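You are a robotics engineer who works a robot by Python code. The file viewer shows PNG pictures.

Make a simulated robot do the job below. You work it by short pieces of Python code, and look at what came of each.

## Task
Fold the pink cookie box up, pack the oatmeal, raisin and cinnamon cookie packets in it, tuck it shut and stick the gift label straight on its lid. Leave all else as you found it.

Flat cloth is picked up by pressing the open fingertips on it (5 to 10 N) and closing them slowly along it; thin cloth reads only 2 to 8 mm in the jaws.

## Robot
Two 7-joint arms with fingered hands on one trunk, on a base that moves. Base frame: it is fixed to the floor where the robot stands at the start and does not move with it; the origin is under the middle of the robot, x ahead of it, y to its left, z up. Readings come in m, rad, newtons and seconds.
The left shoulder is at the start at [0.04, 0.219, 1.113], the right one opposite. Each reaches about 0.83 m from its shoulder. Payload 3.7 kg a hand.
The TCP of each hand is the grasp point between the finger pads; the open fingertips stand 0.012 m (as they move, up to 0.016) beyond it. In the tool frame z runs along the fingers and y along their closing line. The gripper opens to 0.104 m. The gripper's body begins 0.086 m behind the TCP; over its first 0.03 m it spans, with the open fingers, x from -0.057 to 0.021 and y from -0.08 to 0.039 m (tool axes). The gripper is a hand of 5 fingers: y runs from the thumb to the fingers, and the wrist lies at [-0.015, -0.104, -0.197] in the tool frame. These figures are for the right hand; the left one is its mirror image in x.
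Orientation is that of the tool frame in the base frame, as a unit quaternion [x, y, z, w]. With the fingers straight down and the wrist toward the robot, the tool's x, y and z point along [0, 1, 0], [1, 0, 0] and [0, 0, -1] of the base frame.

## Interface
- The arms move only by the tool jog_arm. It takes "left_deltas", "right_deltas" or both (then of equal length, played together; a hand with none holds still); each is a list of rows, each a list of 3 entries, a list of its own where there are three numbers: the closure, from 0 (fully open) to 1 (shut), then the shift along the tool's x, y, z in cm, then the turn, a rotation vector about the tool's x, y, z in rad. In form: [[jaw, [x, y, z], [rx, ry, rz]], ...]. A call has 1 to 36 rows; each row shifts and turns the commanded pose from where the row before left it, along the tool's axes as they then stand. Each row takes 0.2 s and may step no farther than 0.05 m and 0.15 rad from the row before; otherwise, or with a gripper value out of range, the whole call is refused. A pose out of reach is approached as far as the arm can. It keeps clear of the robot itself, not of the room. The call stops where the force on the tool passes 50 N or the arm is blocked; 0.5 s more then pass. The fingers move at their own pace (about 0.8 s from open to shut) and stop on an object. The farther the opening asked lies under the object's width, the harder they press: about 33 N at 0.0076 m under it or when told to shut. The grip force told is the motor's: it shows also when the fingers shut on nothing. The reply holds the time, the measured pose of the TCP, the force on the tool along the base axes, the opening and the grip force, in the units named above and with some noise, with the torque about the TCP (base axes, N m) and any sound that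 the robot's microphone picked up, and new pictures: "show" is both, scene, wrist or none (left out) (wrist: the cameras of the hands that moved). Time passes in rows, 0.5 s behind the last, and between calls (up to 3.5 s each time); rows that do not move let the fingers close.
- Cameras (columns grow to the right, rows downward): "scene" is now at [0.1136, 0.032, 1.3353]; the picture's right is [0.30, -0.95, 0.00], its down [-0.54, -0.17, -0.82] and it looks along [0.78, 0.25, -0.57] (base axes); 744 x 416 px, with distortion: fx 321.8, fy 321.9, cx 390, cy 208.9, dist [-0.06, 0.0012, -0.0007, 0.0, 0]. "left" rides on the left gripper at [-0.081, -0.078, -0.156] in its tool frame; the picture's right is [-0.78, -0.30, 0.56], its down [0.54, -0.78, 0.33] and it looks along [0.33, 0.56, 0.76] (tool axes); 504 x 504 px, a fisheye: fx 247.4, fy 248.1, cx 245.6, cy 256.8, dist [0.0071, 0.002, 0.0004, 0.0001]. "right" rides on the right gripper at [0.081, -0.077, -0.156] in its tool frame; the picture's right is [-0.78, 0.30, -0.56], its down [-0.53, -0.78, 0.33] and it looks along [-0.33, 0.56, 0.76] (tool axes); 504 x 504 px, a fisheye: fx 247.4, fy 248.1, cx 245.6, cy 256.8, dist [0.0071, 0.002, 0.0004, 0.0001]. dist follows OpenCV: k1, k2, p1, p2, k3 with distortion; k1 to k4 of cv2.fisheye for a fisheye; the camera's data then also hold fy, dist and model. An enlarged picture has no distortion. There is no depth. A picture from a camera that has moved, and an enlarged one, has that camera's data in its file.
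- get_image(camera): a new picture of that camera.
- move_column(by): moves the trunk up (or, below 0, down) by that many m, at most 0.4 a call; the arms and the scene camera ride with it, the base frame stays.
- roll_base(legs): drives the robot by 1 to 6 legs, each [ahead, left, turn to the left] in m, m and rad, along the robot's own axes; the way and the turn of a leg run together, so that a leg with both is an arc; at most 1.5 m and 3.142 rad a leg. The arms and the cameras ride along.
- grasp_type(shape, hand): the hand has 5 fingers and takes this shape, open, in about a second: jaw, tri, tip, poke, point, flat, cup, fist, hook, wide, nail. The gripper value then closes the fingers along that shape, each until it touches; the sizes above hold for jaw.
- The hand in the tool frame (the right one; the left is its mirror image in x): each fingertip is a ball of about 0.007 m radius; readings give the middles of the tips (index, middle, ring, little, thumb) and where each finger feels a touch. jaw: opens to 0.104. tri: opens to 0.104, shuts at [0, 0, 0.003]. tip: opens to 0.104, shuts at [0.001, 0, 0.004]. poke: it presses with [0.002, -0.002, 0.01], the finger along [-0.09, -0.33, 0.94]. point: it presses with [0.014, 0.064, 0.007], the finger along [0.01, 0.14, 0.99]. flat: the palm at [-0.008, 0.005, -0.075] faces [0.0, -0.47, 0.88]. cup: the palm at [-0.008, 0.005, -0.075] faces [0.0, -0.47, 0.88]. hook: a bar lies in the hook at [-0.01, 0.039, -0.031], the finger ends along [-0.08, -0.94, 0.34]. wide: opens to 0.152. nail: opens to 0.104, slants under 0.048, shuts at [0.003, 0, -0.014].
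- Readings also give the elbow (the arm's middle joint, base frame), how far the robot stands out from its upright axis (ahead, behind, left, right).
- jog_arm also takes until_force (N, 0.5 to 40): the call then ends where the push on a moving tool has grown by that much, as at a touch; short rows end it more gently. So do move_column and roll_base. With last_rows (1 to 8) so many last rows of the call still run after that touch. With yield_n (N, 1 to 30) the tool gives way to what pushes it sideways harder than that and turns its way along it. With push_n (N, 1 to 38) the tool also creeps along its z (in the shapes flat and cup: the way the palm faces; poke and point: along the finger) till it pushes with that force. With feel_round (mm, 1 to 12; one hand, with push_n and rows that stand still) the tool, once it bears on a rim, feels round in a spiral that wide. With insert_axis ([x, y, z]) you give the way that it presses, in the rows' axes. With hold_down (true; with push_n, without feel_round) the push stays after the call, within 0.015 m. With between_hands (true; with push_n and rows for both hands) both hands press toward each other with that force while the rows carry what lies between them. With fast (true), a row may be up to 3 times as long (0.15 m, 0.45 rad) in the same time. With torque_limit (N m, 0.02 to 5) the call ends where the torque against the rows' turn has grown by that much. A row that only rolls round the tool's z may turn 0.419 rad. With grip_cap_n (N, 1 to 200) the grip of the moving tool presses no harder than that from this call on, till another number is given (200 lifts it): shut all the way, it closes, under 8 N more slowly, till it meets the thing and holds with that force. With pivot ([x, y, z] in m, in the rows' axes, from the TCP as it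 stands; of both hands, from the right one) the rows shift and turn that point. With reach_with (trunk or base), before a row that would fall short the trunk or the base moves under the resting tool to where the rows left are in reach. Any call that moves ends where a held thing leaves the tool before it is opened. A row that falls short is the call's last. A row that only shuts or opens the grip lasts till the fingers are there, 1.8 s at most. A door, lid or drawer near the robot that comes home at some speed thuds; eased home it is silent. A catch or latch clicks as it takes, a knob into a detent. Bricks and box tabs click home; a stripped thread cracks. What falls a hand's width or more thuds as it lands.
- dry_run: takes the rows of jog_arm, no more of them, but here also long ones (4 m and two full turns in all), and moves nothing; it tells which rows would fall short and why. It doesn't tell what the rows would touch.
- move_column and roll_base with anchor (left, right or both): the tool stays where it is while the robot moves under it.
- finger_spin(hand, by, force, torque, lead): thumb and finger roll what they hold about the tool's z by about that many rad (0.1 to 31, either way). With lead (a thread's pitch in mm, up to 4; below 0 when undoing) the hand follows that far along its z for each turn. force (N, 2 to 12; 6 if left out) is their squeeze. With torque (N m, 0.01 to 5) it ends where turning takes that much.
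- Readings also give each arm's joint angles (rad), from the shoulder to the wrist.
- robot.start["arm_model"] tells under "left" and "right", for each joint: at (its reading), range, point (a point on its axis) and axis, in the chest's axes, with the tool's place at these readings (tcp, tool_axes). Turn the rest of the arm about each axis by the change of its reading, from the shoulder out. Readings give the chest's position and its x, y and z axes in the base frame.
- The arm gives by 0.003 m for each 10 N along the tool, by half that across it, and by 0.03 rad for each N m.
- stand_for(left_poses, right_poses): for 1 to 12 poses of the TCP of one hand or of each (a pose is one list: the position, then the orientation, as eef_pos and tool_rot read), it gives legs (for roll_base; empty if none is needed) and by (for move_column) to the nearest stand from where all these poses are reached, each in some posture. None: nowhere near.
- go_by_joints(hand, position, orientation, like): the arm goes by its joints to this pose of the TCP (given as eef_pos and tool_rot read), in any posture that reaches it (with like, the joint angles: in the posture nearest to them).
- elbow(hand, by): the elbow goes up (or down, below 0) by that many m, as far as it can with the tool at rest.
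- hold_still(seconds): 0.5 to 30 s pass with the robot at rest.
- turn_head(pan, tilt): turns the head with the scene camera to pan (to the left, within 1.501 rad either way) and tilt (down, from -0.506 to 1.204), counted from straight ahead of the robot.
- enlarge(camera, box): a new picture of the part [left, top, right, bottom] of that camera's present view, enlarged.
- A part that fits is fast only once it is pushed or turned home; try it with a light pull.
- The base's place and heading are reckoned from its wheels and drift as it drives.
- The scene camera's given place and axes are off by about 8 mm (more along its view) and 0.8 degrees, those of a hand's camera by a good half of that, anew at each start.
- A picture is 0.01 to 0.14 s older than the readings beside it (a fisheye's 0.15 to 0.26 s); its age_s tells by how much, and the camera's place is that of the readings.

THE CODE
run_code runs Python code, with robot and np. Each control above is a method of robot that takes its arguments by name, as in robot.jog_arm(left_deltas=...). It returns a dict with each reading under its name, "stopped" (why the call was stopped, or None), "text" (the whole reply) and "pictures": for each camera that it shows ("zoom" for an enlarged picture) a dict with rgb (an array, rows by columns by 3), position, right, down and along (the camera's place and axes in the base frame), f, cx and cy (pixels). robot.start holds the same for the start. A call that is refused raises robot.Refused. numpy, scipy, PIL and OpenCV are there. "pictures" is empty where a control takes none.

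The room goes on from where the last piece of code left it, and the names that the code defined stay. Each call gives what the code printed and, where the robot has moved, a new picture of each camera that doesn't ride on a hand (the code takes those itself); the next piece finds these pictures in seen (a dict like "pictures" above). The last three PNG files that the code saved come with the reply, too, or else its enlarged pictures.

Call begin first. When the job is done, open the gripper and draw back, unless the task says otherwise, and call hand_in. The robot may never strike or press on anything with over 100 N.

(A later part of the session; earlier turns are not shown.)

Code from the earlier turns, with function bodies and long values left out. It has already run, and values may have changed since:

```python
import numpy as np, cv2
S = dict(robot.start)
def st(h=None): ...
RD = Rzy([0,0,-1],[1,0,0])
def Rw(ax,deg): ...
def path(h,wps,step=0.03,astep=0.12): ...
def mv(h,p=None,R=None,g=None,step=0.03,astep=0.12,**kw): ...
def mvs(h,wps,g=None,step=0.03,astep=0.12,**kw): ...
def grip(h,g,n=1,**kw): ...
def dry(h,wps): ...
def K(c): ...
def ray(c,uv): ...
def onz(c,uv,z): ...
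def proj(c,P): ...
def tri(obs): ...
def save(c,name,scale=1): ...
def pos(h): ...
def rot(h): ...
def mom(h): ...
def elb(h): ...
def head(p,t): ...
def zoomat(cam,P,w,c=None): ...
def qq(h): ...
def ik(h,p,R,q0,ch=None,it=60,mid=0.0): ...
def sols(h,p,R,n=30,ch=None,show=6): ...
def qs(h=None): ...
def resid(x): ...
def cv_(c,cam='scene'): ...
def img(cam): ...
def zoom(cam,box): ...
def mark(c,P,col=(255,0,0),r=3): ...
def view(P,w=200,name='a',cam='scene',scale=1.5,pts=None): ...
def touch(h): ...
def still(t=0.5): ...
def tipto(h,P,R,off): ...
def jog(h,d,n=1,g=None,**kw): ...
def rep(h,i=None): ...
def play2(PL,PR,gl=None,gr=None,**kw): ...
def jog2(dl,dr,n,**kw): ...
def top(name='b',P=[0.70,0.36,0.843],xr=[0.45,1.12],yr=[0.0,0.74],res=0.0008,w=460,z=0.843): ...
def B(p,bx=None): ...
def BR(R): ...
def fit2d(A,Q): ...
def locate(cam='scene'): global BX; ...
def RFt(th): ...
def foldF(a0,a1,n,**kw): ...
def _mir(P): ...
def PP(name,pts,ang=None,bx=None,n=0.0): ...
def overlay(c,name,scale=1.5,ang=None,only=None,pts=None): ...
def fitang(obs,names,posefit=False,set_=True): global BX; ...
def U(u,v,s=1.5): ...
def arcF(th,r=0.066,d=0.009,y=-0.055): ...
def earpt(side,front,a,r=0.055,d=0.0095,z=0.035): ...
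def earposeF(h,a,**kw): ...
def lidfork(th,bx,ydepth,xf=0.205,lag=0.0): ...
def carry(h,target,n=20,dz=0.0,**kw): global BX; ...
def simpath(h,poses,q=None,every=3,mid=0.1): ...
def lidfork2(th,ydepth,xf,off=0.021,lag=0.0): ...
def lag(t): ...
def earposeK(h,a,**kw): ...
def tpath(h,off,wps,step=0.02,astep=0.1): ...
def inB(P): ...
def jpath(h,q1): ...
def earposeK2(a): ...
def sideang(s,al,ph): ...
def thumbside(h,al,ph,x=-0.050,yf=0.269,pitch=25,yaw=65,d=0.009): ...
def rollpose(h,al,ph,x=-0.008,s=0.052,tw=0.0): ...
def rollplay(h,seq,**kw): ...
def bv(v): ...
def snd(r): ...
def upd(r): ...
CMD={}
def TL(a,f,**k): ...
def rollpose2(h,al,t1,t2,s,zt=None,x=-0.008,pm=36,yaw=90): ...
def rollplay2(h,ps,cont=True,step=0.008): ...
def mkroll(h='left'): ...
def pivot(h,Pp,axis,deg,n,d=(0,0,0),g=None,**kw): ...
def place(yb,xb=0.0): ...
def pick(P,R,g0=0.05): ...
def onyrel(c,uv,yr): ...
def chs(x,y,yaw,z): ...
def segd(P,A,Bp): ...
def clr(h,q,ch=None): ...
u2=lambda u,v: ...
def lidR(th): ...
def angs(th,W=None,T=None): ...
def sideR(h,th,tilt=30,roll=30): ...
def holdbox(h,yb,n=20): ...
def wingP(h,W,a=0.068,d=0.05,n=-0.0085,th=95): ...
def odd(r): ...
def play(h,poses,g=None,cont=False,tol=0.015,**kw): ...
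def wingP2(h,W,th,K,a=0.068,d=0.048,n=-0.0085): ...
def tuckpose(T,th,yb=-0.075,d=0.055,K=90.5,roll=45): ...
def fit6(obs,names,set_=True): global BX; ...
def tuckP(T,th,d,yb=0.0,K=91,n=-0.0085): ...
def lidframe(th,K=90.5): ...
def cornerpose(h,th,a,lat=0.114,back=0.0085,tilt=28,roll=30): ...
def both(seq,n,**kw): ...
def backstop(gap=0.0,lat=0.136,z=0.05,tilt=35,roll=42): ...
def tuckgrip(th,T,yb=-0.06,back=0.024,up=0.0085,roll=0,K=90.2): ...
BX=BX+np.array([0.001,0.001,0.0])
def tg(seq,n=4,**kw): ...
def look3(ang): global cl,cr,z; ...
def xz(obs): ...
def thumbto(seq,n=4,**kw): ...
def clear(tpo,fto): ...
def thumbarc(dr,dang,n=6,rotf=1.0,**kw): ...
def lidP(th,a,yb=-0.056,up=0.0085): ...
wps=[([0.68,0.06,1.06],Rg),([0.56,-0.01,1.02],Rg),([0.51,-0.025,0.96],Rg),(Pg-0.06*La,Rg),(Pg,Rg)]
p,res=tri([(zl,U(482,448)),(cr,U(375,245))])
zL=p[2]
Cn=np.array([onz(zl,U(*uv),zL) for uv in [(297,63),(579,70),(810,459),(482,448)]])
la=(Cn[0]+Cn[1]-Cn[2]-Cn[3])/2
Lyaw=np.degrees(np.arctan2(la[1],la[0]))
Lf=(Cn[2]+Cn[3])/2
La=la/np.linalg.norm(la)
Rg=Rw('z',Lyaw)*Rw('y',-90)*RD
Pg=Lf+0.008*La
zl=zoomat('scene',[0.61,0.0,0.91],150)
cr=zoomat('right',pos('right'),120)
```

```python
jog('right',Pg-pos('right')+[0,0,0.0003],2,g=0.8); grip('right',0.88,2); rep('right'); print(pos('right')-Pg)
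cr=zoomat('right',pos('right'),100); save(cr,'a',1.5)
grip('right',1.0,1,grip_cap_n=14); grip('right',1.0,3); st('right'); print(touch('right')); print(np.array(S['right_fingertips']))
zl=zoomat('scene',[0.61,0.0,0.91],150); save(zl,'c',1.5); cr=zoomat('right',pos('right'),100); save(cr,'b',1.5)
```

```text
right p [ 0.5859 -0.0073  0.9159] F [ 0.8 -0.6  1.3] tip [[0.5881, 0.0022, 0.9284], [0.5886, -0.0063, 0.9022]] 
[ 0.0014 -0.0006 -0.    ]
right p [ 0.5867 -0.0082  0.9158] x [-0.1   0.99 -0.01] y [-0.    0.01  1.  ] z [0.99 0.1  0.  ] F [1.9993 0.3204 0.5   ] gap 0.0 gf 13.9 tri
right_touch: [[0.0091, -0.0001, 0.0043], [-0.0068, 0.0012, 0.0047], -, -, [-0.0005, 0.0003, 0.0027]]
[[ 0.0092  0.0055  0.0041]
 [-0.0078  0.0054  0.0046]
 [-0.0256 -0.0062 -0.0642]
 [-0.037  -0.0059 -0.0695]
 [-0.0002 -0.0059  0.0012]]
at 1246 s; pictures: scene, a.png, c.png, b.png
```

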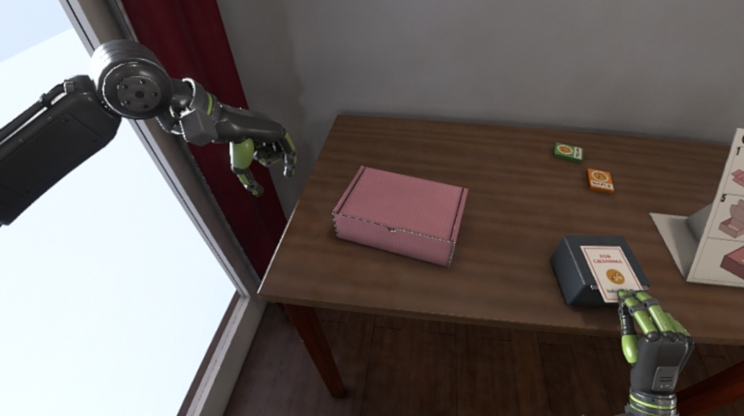

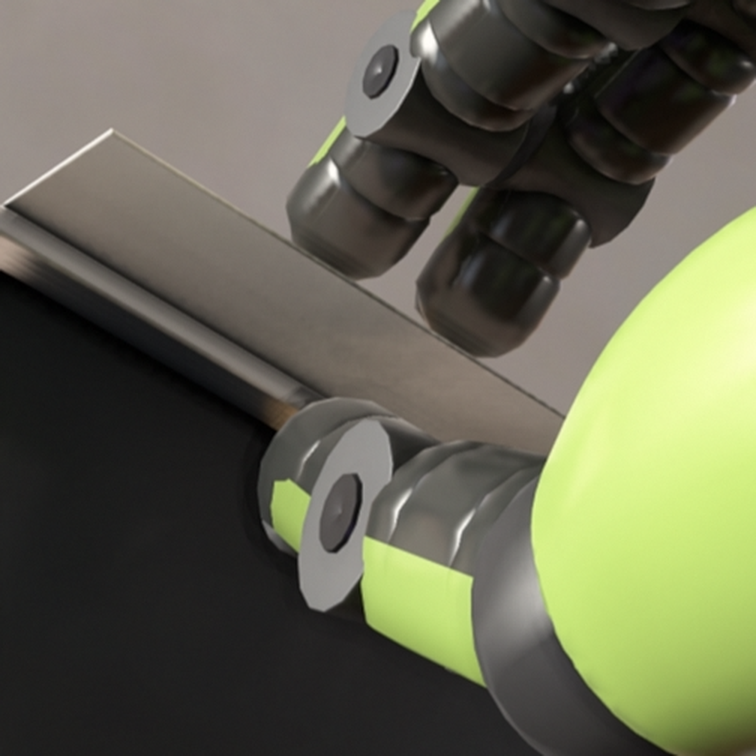

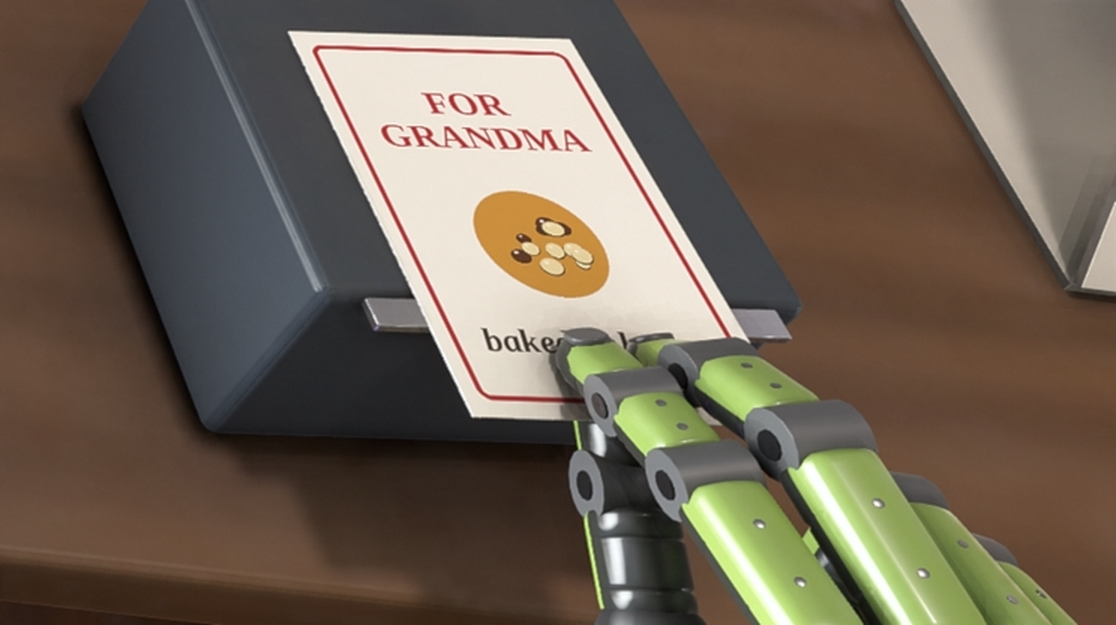

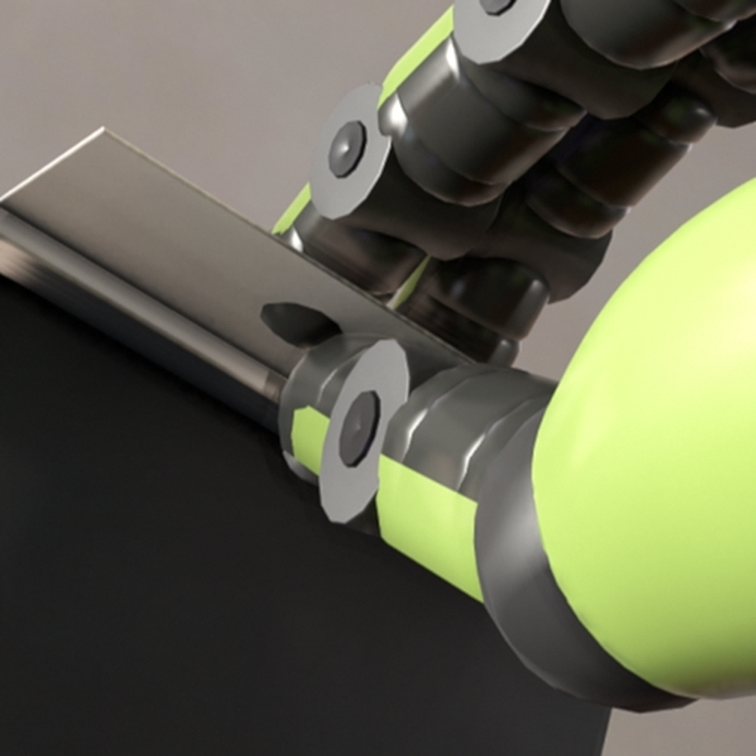

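```python
import inspect
r=still(1.0); rep('right'); print(r['text'])
c=img('scene'); save(c,'a',1.5)
view((0.61,0.0,0.915),140,'b')
c=img('right'); save(c,'c',1.5)
```

```text
right p [ 0.5867 -0.0082  0.9158] F [ 2.3 -1.3  1.3] tip [[0.5898, 0.0014, 0.9213], [0.5879, -0.0083, 0.9099]] right: [[0.009, 0.0002, 0.0044], [-0.0073, 0.0007, 0.0042], -, -, [0.0002, 0.0003, 0.0019]]
clock: 1246.5
left_eef_pos: [0.3493, 0.7881, 1.0498]
left_tool_rot: [0.77, 0.638, 0.001, 0.003]
left_contact_force: [0.0, 0.4, -0.1]
left_mean force: [0.12, 0.08, -0.14]
left_moment: [0.0, 0.0, -0.03]
left_finger_gap: 0.0392
left_gripper_force: 0.0
left_shape: tip
left_fingertips: [[-0.0003, 0.0285, 0.0041], [0.0091, -0.0042, -0.0469], [0.0251, -0.0067, -0.0552], [0.0358, -0.0074, -0.0621], [-0.0007, -0.0275, 0.0034]]
left_joint angles: [1.361, 1.105, -1.077, 1.929, 1.487, -1.244, 0.164]
left_elbow: [-0.0195, 0.8972, 1.1568]
right_eef_pos: [0.5401, 0.2293, 0.9158]
right_tool_rot: [0.353, 0.612, 0.611, 0.357]
right_contact_force: [2.6, -0.3, 1.3]
right_mean force: [1.88, 0.33, 1.14]
right_moment: [0.04, -0.06, -0.02]
right_finger_gap: 0.0
right_gripper_force: 13.9
right_shape: tri
right_fingertips: [[0.0092, 0.0055, 0.0041], [-0.0078, 0.0054, 0.0046], [-0.0246, -0.0049, -0.0653], [-0.0373, -0.0066, -0.0709], [-0.0002, -0.0059, 0.0012]]
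right_touch: [[0.009, 0.0002, 0.0044], [-0.0073, 0.0007, 0.0042], -, -, [0.0002, 0.0003, 0.0019]]
right_joint angles: [-0.449, 0.602, -0.037, 1.689, 0.592, 1.019, -0.047]
right_elbow: [0.145, -0.0136, 0.9338]
trunk travel left (down, up): [-0.414, 0.057]
robot x, y, heading: [0.0197, 0.3698, 0.455]
stands out: [0.536, 0.334, 0.569, 0.465]
chest position: [0.0204, 0.3696, 1.1763]
chest axes: [[0.8994, 0.4371, -0.0008], [-0.4371, 0.8994, -0.0001], [0.0007, 0.0004, 1.0]]
head pan, tilt: [0.101, 0.799]
at 1247 s; pictures: scene, a.png, b.png, c.png
```

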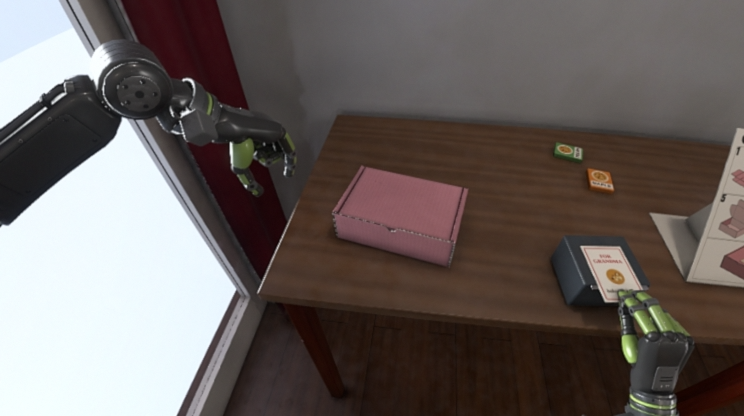

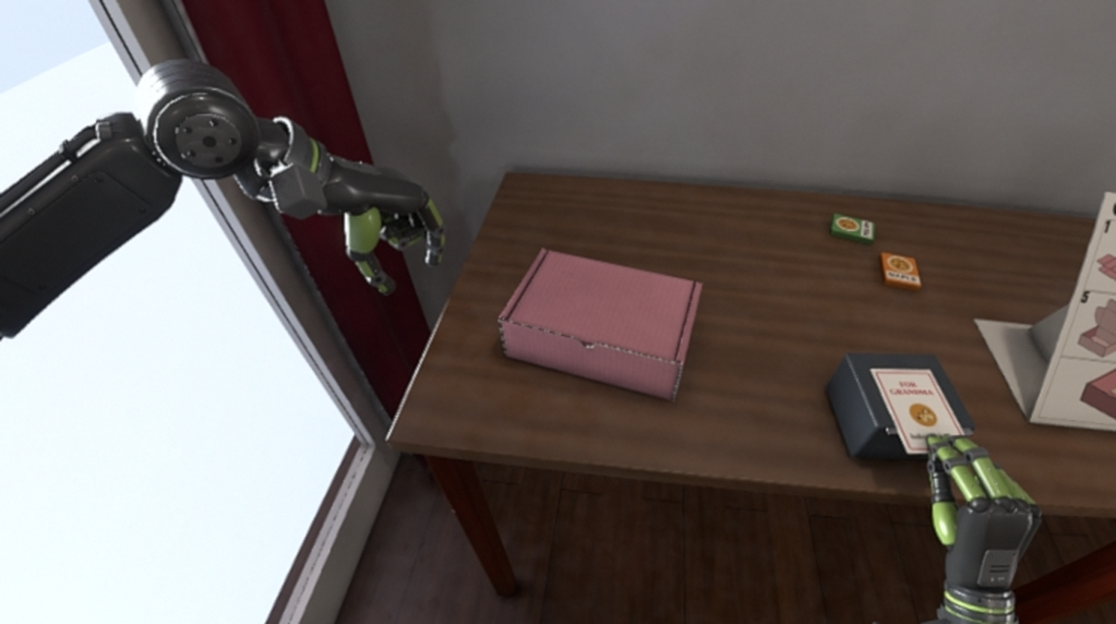

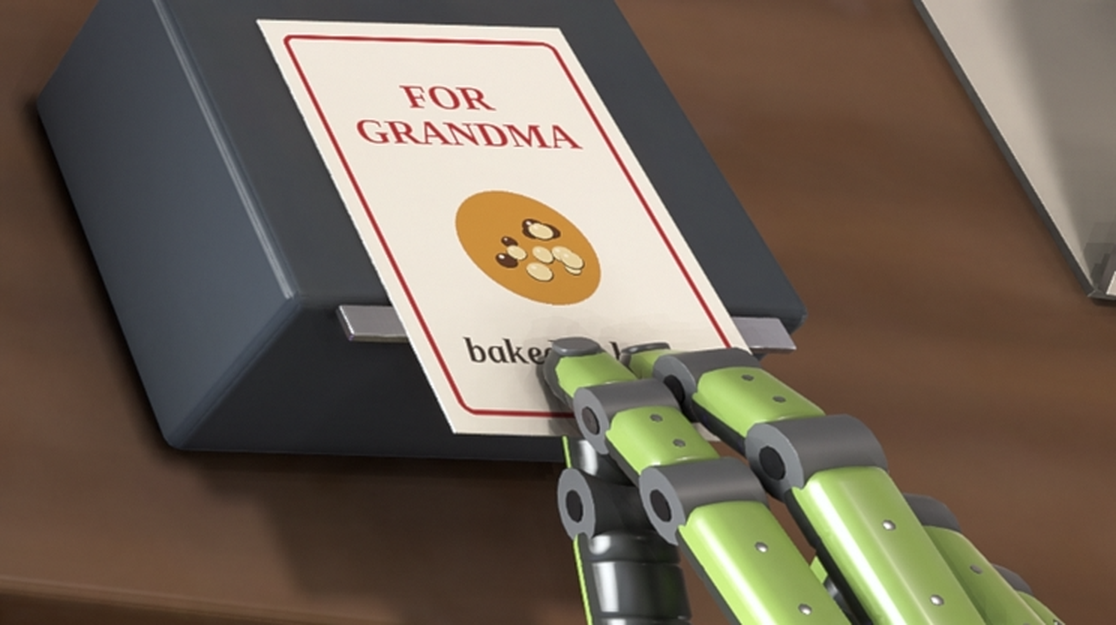

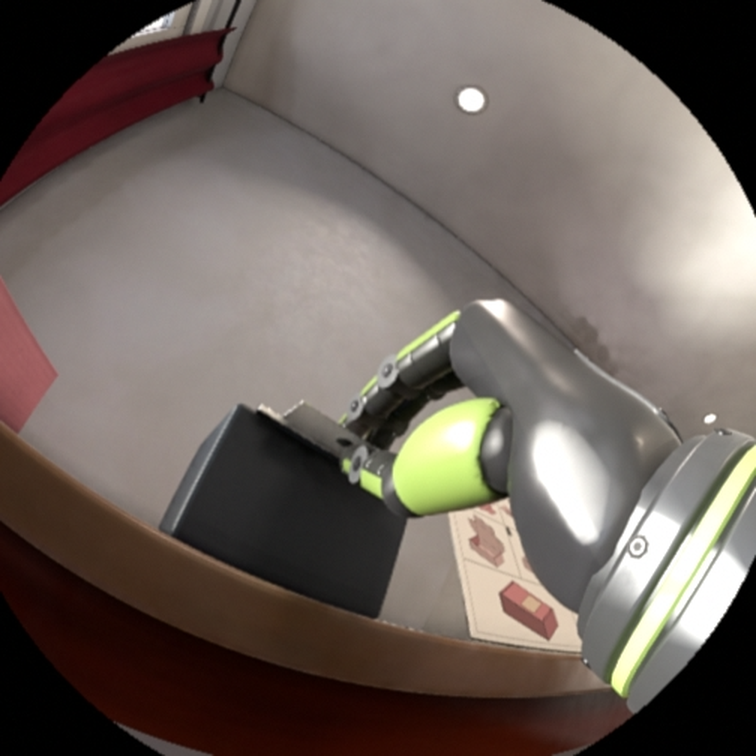

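```python
cb=zoomat('scene',B([0,0,0.06]),170); save(cb,'a',1.5)
overlay(cb,'b')
print(BX, cb['rgb'].shape)
c=zoom('right',[300,320,400,440]); save(c,'c',1.5)
```

```text
[ 0.7578  0.3817 -0.1701] (417, 744, 3)
at 1247 s; pictures: a.png, b.png, c.png
```

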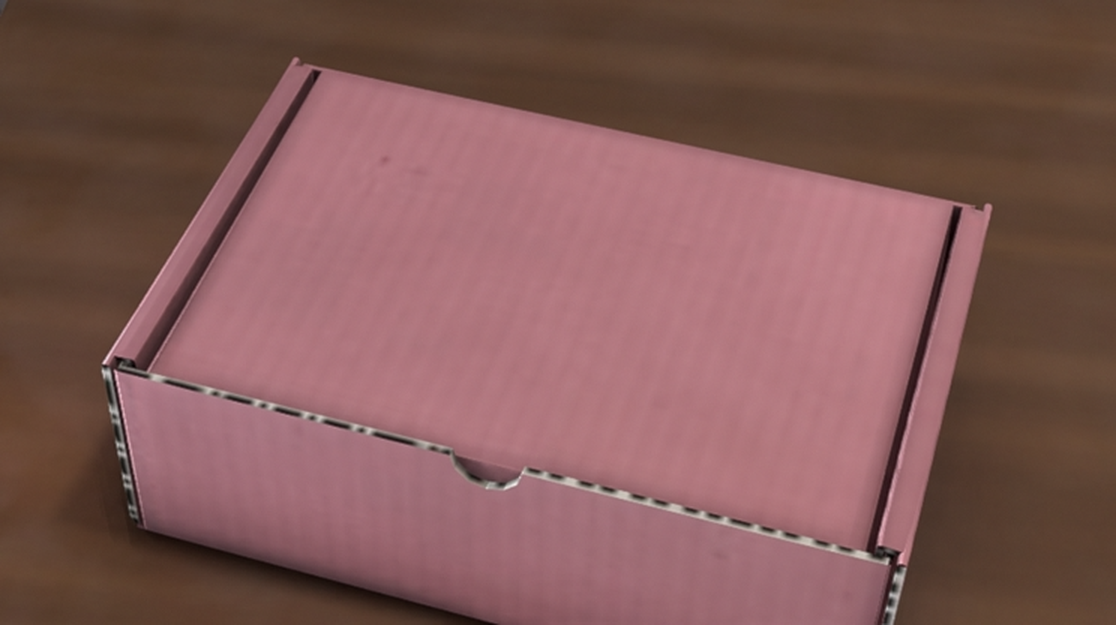

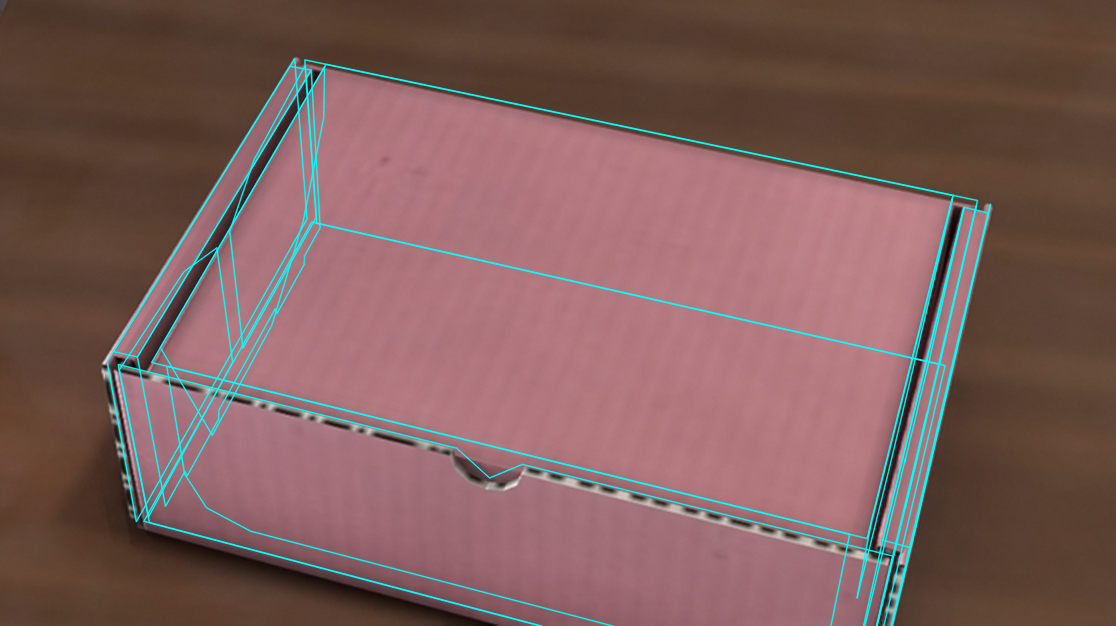

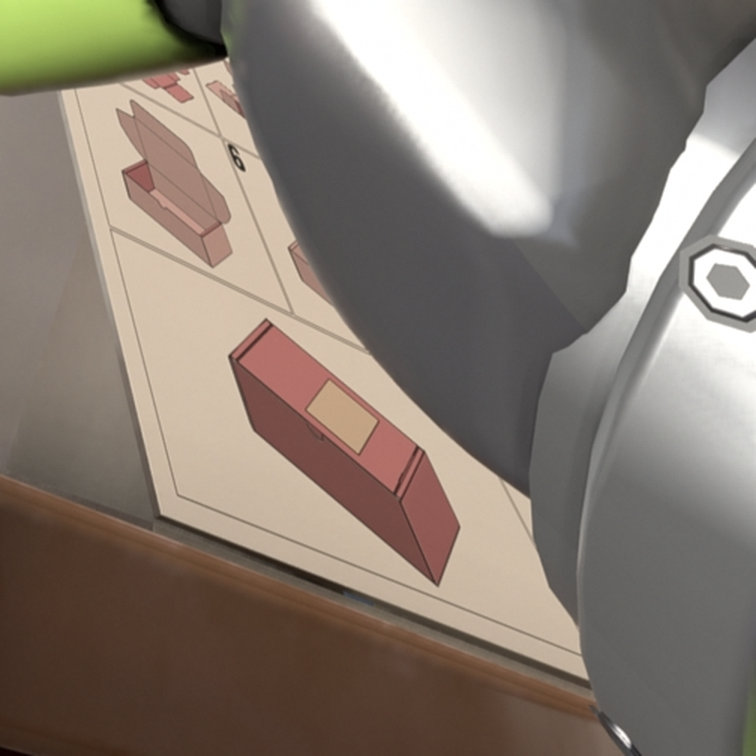

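```python
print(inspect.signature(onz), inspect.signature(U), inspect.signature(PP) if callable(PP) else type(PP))
print(B([0,0,0]), B([0,0,0.079]))
pts=[(296,60),(104,365),(990,207),(905,566)]
for z in (0.916,0.919,0.922):
    Q=np.array([onz(cb,*U(u,v),z) for u,v in pts]); 
    cen=Q.mean(0); ax=(Q[0]-Q[1]+Q[2]-Q[3]); ay=(Q[0]-Q[2]+Q[1]-Q[3])
    print(z,cen.round(4),np.degrees(np.arctan2(ax[1],ax[0])).round(2),np.degrees(np.arctan2(-ay[0],ay[1])).round(2),(np.linalg.norm(ax)/2).round(4),(np.linalg.norm(ay)/2).round(4))
for k in range(3):
    r=jog('right',[-0.001,0,0.003],1); still(0.5); rep('right'); print(mom('right').round(2))
view((0.62,0.0,0.915),140,'b')
c=zoom('right',[130,230,290,350]); save(c,'c',1.5)
```

```text
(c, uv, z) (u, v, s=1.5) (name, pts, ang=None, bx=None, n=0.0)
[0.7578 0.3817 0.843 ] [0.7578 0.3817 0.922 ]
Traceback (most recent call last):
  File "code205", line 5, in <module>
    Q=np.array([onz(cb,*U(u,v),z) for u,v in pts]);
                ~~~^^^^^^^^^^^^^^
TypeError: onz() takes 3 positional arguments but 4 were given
at 1247 s; pictures: none, as the robot has not moved
```

```python
for z in (0.916,0.919,0.922):
    Q=np.array([onz(cb,U(u,v),z) for u,v in pts]); 
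    cen=Q.mean(0); ax=(Q[0]-Q[1]+Q[2]-Q[3]); ay=(Q[0]-Q[2]+Q[1]-Q[3])
    print(z,cen.round(4),np.degrees(np.arctan2(ax[1],ax[0])).round(2),np.degrees(np.arctan2(-ay[0],ay[1])).round(2),(np.linalg.norm(ax)/2).round(4),(np.linalg.norm(ay)/2).round(4))
for k in range(3):
    r=jog('right',[-0.001,0,0.003],1); still(0.5); rep('right'); print(mom('right').round(2))
view((0.62,0.0,0.915),140,'b')
c=zoom('right',[130,230,290,350]); save(c,'c',1.5)
```

```text
0.916 [0.7584 0.3819 0.916 ] -10.05 -9.95 0.1567 0.2454
0.919 [0.7554 0.3817 0.919 ] -10.05 -9.95 0.1557 0.2438
0.922 [0.7523 0.3814 0.922 ] -10.05 -9.95 0.1547 0.2422
right p [ 0.5852 -0.0085  0.9177] F [0.7 0.3 0. ] tip [[0.5883, 0.0012, 0.9231], [0.5864, -0.0086, 0.9118]] right: [[0.0093, 0.0004, 0.0031], [-0.0075, 0.0, 0.0025], -, -, [0.0007, -0.0009, 0.0022]]
[-0.01 -0.03  0.01]
right p [ 0.5833 -0.0081  0.9202] F [-0.5 -0.3 -0.6] tip [[0.5865, 0.0015, 0.9257], [0.5849, -0.0068, 0.9146]] right: [[0.0084, -0.0001, 0.0039], [-0.0071, -0.0004, 0.0033], -, -, [0.0007, 0.0003, 0.0027]]
[-0.04 -0.01  0.01]
right p [ 0.582  -0.0072  0.9236] F [0.3 0.4 0. ] tip [[0.5851, 0.0024, 0.929], [0.5841, -0.0057, 0.9187]] right: [[0.0092, 0.0011, 0.003], [-0.0074, 0.0005, 0.0031], -, -, [0.0009, -0.0002, 0.0033]]
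[-0.01  0.03  0.  ]
at 1250 s; pictures: scene, b.png, c.png
```

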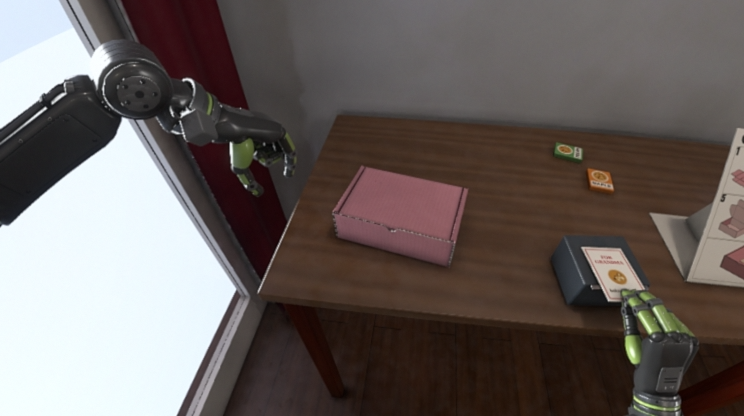

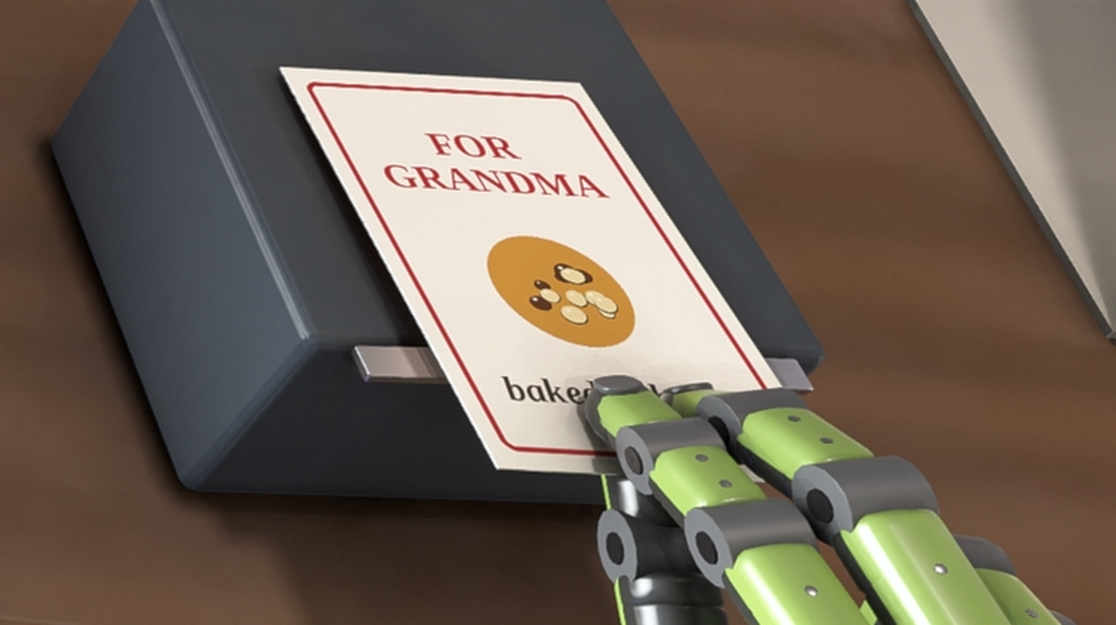

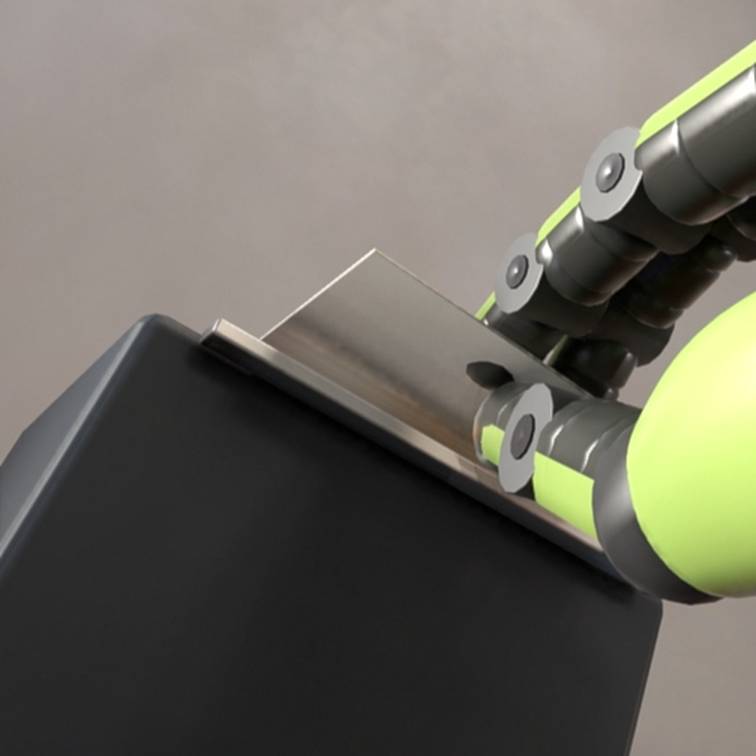

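```python
BX[:]=[0.7545,0.3817,np.radians(-10.0)]
for k in range(2):
    r=jog('right',[-0.003,0,0.01],2); rep('right')
r=jog('right',[0,0,0.04],4); still(0.5); rep('right')
cl=view(pos('right')+[0.05,0.005,0],140,'b')
c=img('right'); save(c,'c',1.5)
```

```text
right p [ 0.5801 -0.0087  0.9339] F [0.4 0.7 0. ] tip [[0.5833, 0.001, 0.9394], [0.5822, -0.0072, 0.929]] right: [[0.009, 0.0004, 0.0027], [-0.0069, -0.0004, 0.0026], -, -, [0.0009, 0.0002, 0.0033]]
right p [ 0.5771 -0.0072  0.9433] F [-0.5 -0.4 -1.1] tip [[0.5802, 0.0024, 0.9488], [0.5791, -0.0057, 0.9384]] right: [[0.0084, 0.0007, 0.0032], [-0.0069, -0.0001, 0.0025], -, -, [0.0007, 0.0007, 0.0032]]
right p [ 0.5762 -0.0075  0.9827] F [-0.2 -1.1  0. ] tip [[0.5793, 0.0021, 0.9881], [0.5782, -0.0061, 0.9778]] right: [[0.0091, 0.0013, 0.0031], [-0.0068, 0.0, 0.0034], -, -, [0.0011, 0.0005, 0.0032]]
at 1253 s; pictures: scene, b.png, c.png
```

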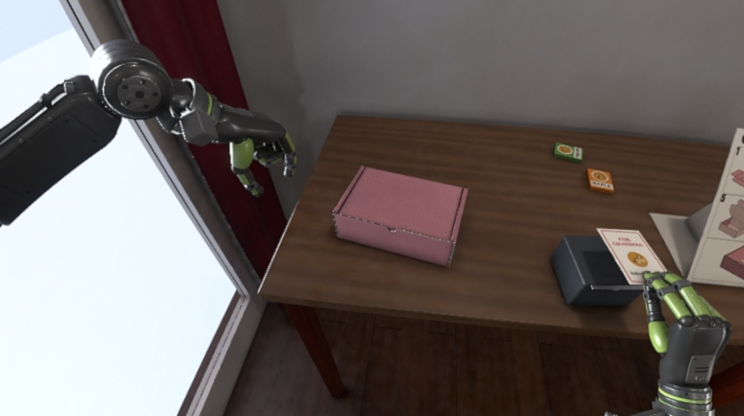

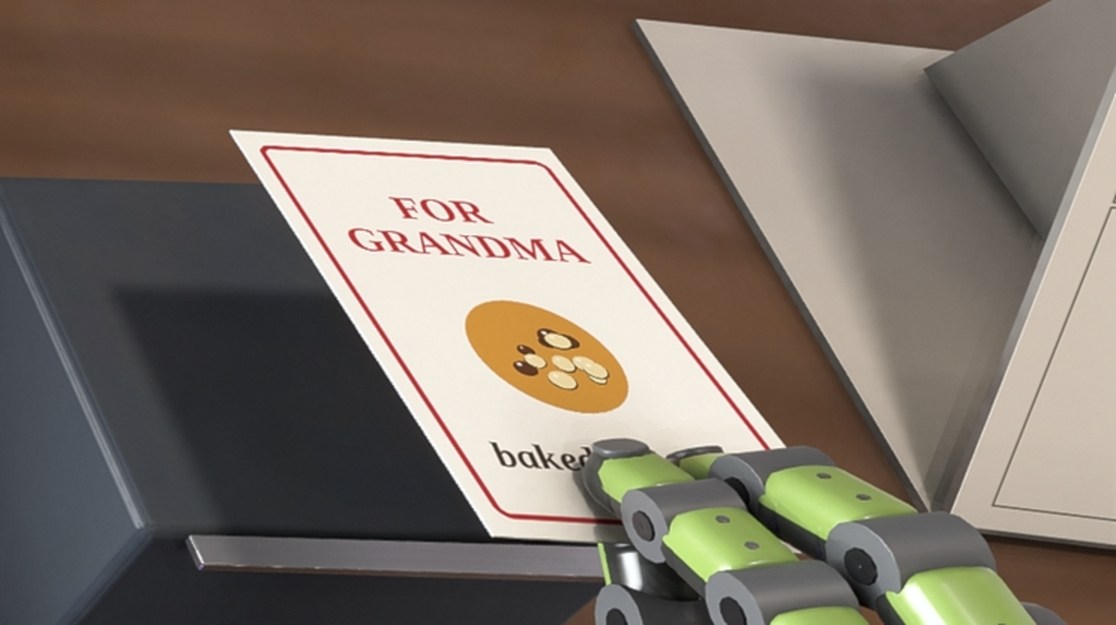

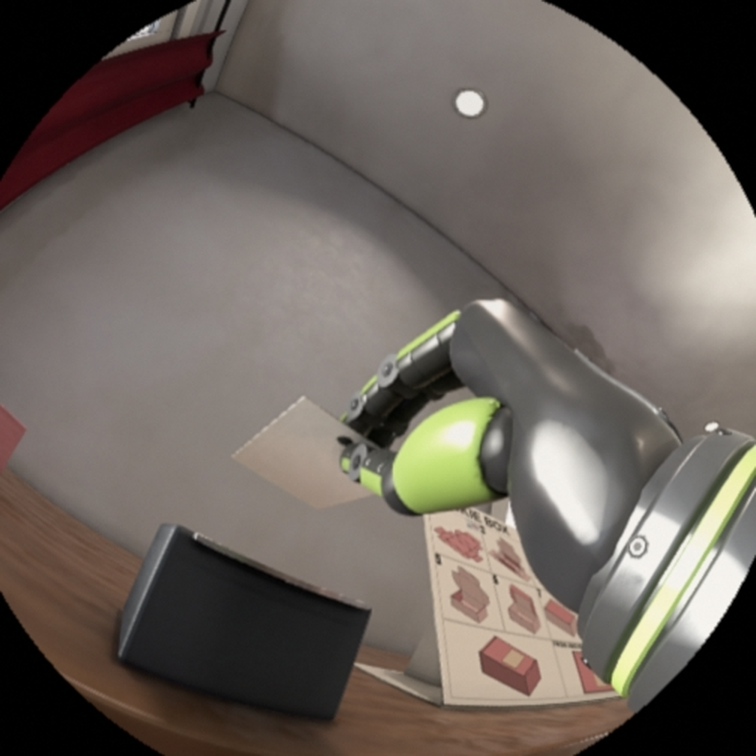

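```python
cr=zoom('right',[140,240,270,370]); save(cr,'a',1.5)
c=zoom('right',[290,380,430,480]); save(c,'b',1.5)
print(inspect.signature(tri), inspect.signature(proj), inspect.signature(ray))
```

```text
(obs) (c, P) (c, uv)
at 1253 s; pictures: a.png, b.png
```

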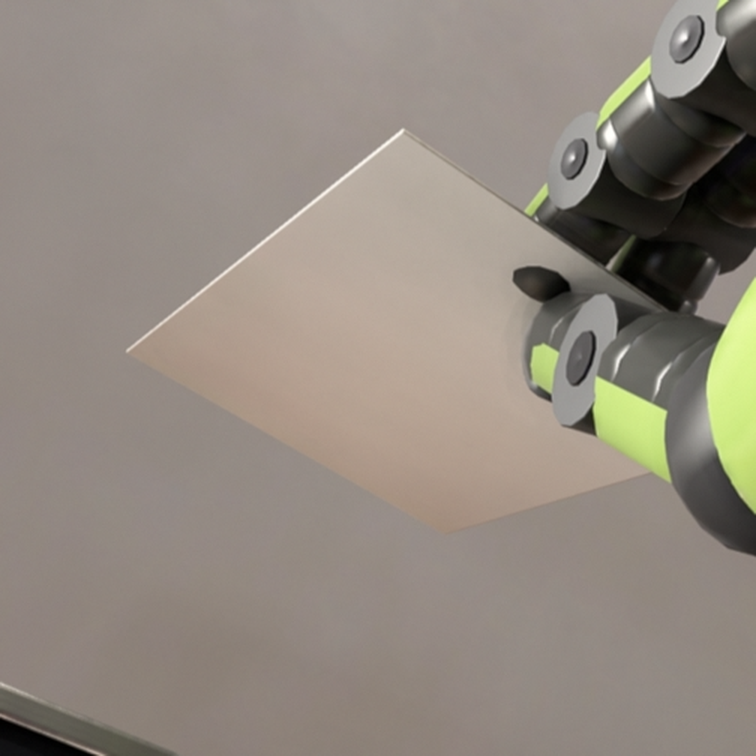

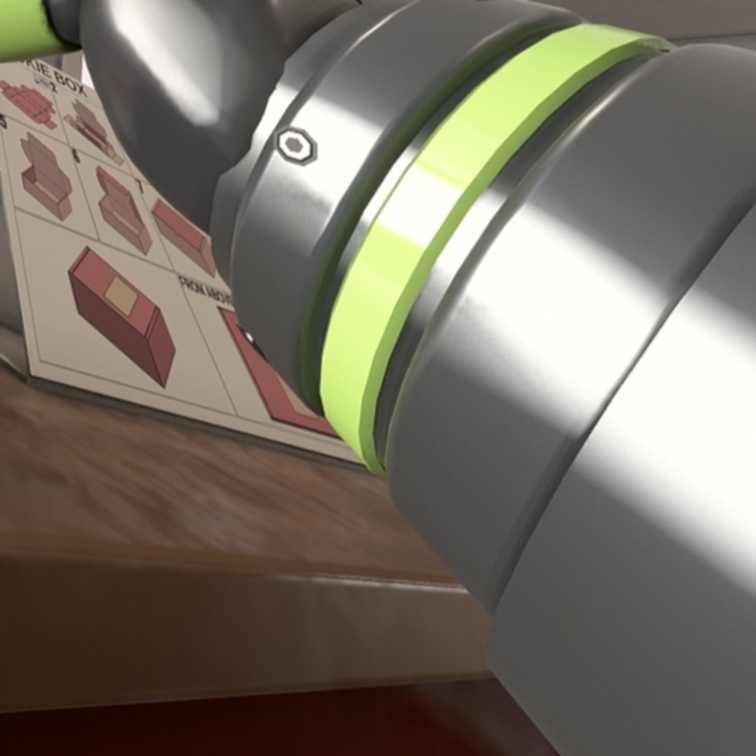

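```python
obsS={'fl':(230,130),'fr':(550,149),'nl':(492,537)}
obsR={'fl':(127,351),'fr':(447,533),'nl':(403,129)}
for k in obsS:
    t=tri([(cl,U(*obsS[k])),(cr,U(*obsR[k]))])
    P=np.array(t[0] if isinstance(t,tuple) else t)
    print(k,t,'tool',rot('right').inv().apply(P-pos('right')).round(4))
from scipy.optimize import least_squares
from scipy.spatial.transform import Rotation as Ro
LL,LW=0.1146,0.076
LC={'fl':np.array([LL/2,LW/2,0]),'fr':np.array([LL/2,-LW/2,0]),'nl':np.array([-LL/2,LW/2,0]),'nr':np.array([-LL/2,-LW/2,0])}
def labfit(obs,x0):
    def f(x):
        out=[]
        for c,o in obs:
            for k,uv in o.items():
                P=x[:3]+Ro.from_rotvec(x[3:]).apply(LC[k]); out+=list((np.ravel(proj(c,P))[:2]-np.array(U(*uv)))/c['f']*1000)
        return out
    s=least_squares(f,x0); return s.x, np.abs(s.fun).max()
x0=np.r_[pos('right')+[0.047,0.005,0],0,0,0.1]
for o in ([(cl,obsS)],[(cr,obsR)],[(cl,obsS),(cr,obsR)]):
    x,e=labfit(o,x0); print((x[:3]-pos('right')).round(4),Ro.from_rotvec(x[3:]).as_euler('ZYX',degrees=True).round(1),round(e,2))
print((rot('right')*RD.inv()*Rw('y',90)).as_euler('ZYX',degrees=True).round(1))
head(-0.75,0.55); c=img('scene'); save(c,'a',1.5)
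```

```text
fl (array([0.6763, 0.0432, 0.9766]), array([0.0005, 0.0005])) tool [ 0.0398 -0.0056  0.105 ]
fr (array([ 0.6842, -0.0324,  0.9736]), array([0.0007, 0.0007])) tool [-0.0361 -0.0092  0.1048]
nl (array([0.5629, 0.0309, 0.9855]), array([0.0004, 0.0004])) tool [ 0.0396  0.0031 -0.0091]
[ 0.0466  0.007  -0.0022] [5.9 4.6 2.2] 0.0
[ 0.048   0.0071 -0.0032] [6.2 4.5 2.3] 0.0
[ 0.0474  0.007  -0.0033] [6.2 4.4 2.3] 2.29
[ 6.1  0.1 -0.4]
at 1255 s; pictures: scene, a.png
```

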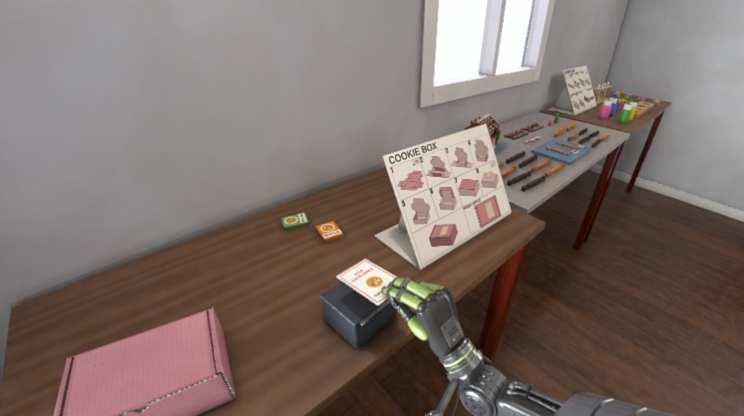

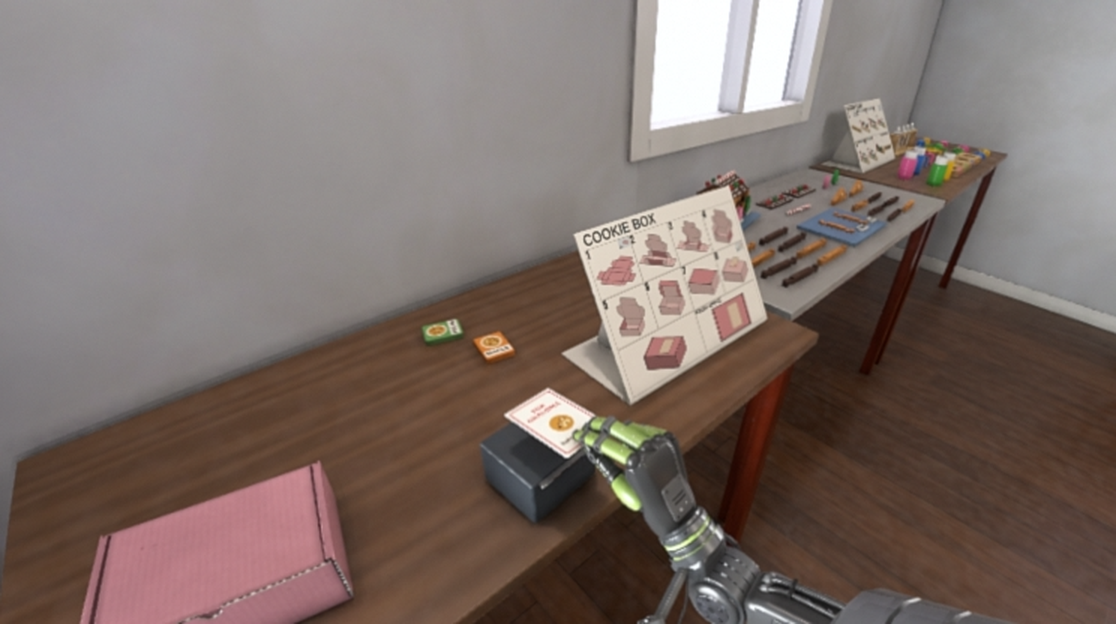

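```python
xL=x.copy(); Rt=rot('right'); LT_p=Rt.inv().apply(xL[:3]-pos('right')); LT_R=Rt.inv()*Ro.from_rotvec(xL[3:])
print(LT_p)
c=zoom('scene',[440,155,520,240]); save(c,'a',1.5)
c=zoom('scene',[400,200,500,260]); save(c,'b',1.5)
head(0.1,0.8)
```

```text
[ 0.0022 -0.0032  0.048 ]
at 1257 s; pictures: scene, a.png, b.png
```

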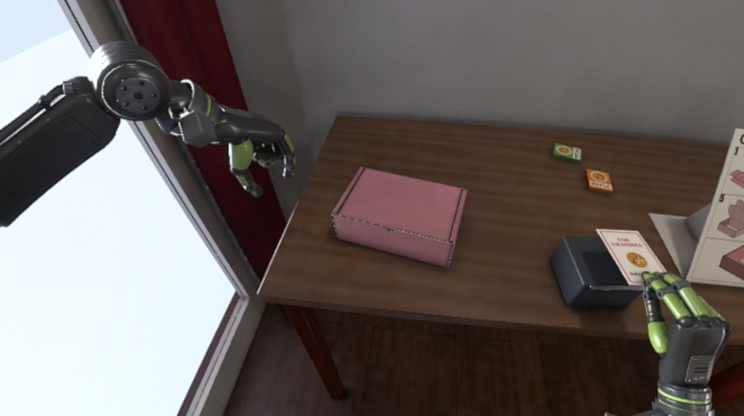

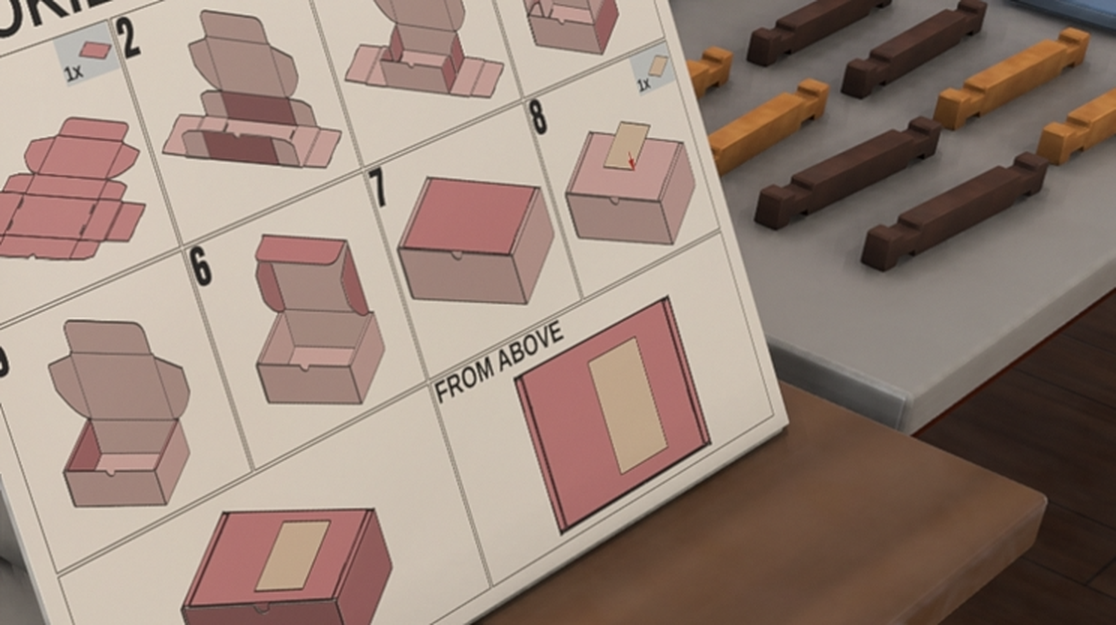

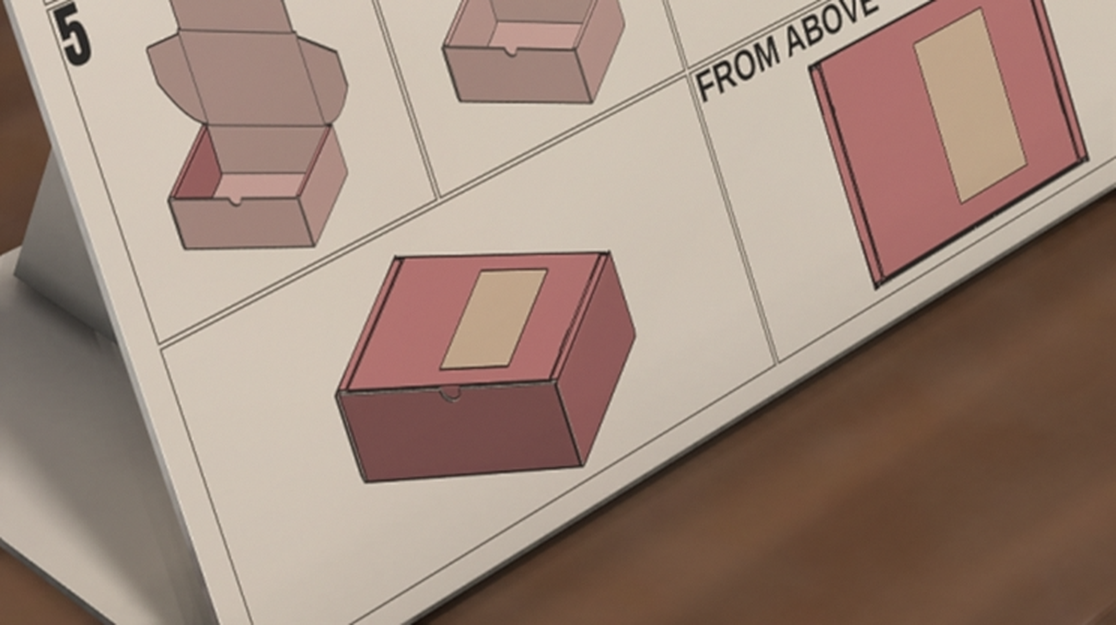

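```python
ZL=0.9200
def handfor(tilt,h=0.0,dx=0,dy=0,dyaw=0):
    Rl=Ro.from_euler('z',BX[2]+np.radians(dyaw))*Ro.from_euler('y',tilt,degrees=True)
    far=B([LL/2+dx,-0.0205+dy,0]); far[2]=ZL+h
    cen=far-Rl.apply([LL/2,0,0])
    Rh=Rl*LT_R.inv(); return cen-Rh.apply(LT_p),Rh
ph,Rh=handfor(24,0.05); p0,_=handfor(24,0)
print(ph,inB(p0),(Rh*RD.inv()*Rw('y',90)).as_euler('ZYX',degrees=True).round(1))
wps=[(pos('right')+[0,0.01,0.035],rot('right')),(np.array([0.62,0.18,1.025]),Rw('z',-2)*Rw('y',-80)*RD),(ph,Rh),(p0,Rh)]
print(dry('right',wps))
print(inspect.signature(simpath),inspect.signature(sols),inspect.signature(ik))
try: print(simpath('right',wps))
except Exception as e: print(e)
```

```text
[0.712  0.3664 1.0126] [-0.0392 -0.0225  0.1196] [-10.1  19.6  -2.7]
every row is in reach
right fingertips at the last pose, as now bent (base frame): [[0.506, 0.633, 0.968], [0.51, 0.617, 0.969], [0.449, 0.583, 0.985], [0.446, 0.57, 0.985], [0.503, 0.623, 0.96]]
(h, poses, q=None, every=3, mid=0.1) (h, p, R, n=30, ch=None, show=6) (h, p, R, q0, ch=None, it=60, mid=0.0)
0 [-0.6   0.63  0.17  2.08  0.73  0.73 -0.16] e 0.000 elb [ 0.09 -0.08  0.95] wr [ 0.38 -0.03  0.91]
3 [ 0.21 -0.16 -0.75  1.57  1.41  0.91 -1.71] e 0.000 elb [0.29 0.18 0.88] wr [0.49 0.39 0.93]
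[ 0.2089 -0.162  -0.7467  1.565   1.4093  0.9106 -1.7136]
at 1257 s; pictures: scene
```

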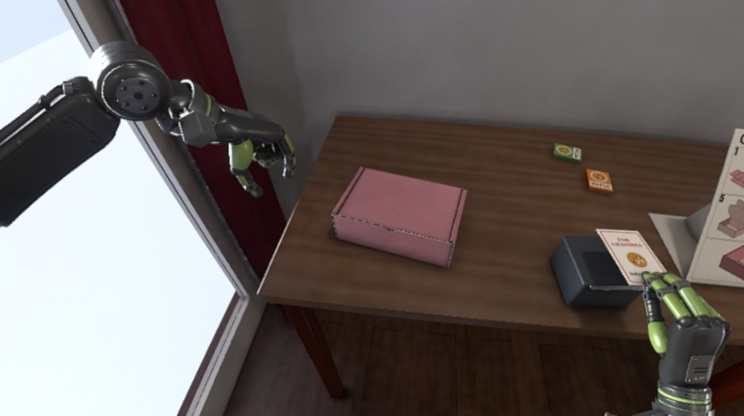

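```python
mvs('right',wps[:3],step=0.02,astep=0.06); still(0.5); rep('right'); print(qq('right'),elb('right'),pos('right')-ph)
cs=view(B([0,-0.01,0.09]),190,'a')
c=img('right'); save(c,'b',1.5)
c=img('left'); save(c,'c',1.5)
```

```text
right p [0.7114 0.3656 1.0143] F [-0.2 -0.6  0.1] tip [[0.7186, 0.3739, 1.0177], [0.712, 0.3666, 1.0089]] right: [[0.0089, 0.0025, 0.0024], [-0.0072, -0.0001, 0.0027], -, -, [-0.0005, 0.0003, 0.0033]]
[ 0.548  0.059 -1.098  1.712  1.871  1.311 -1.869] [0.3854 0.1183 0.9057] [-0.0006 -0.0008  0.0017]
at 1265 s; pictures: scene, a.png, b.png, c.png
```

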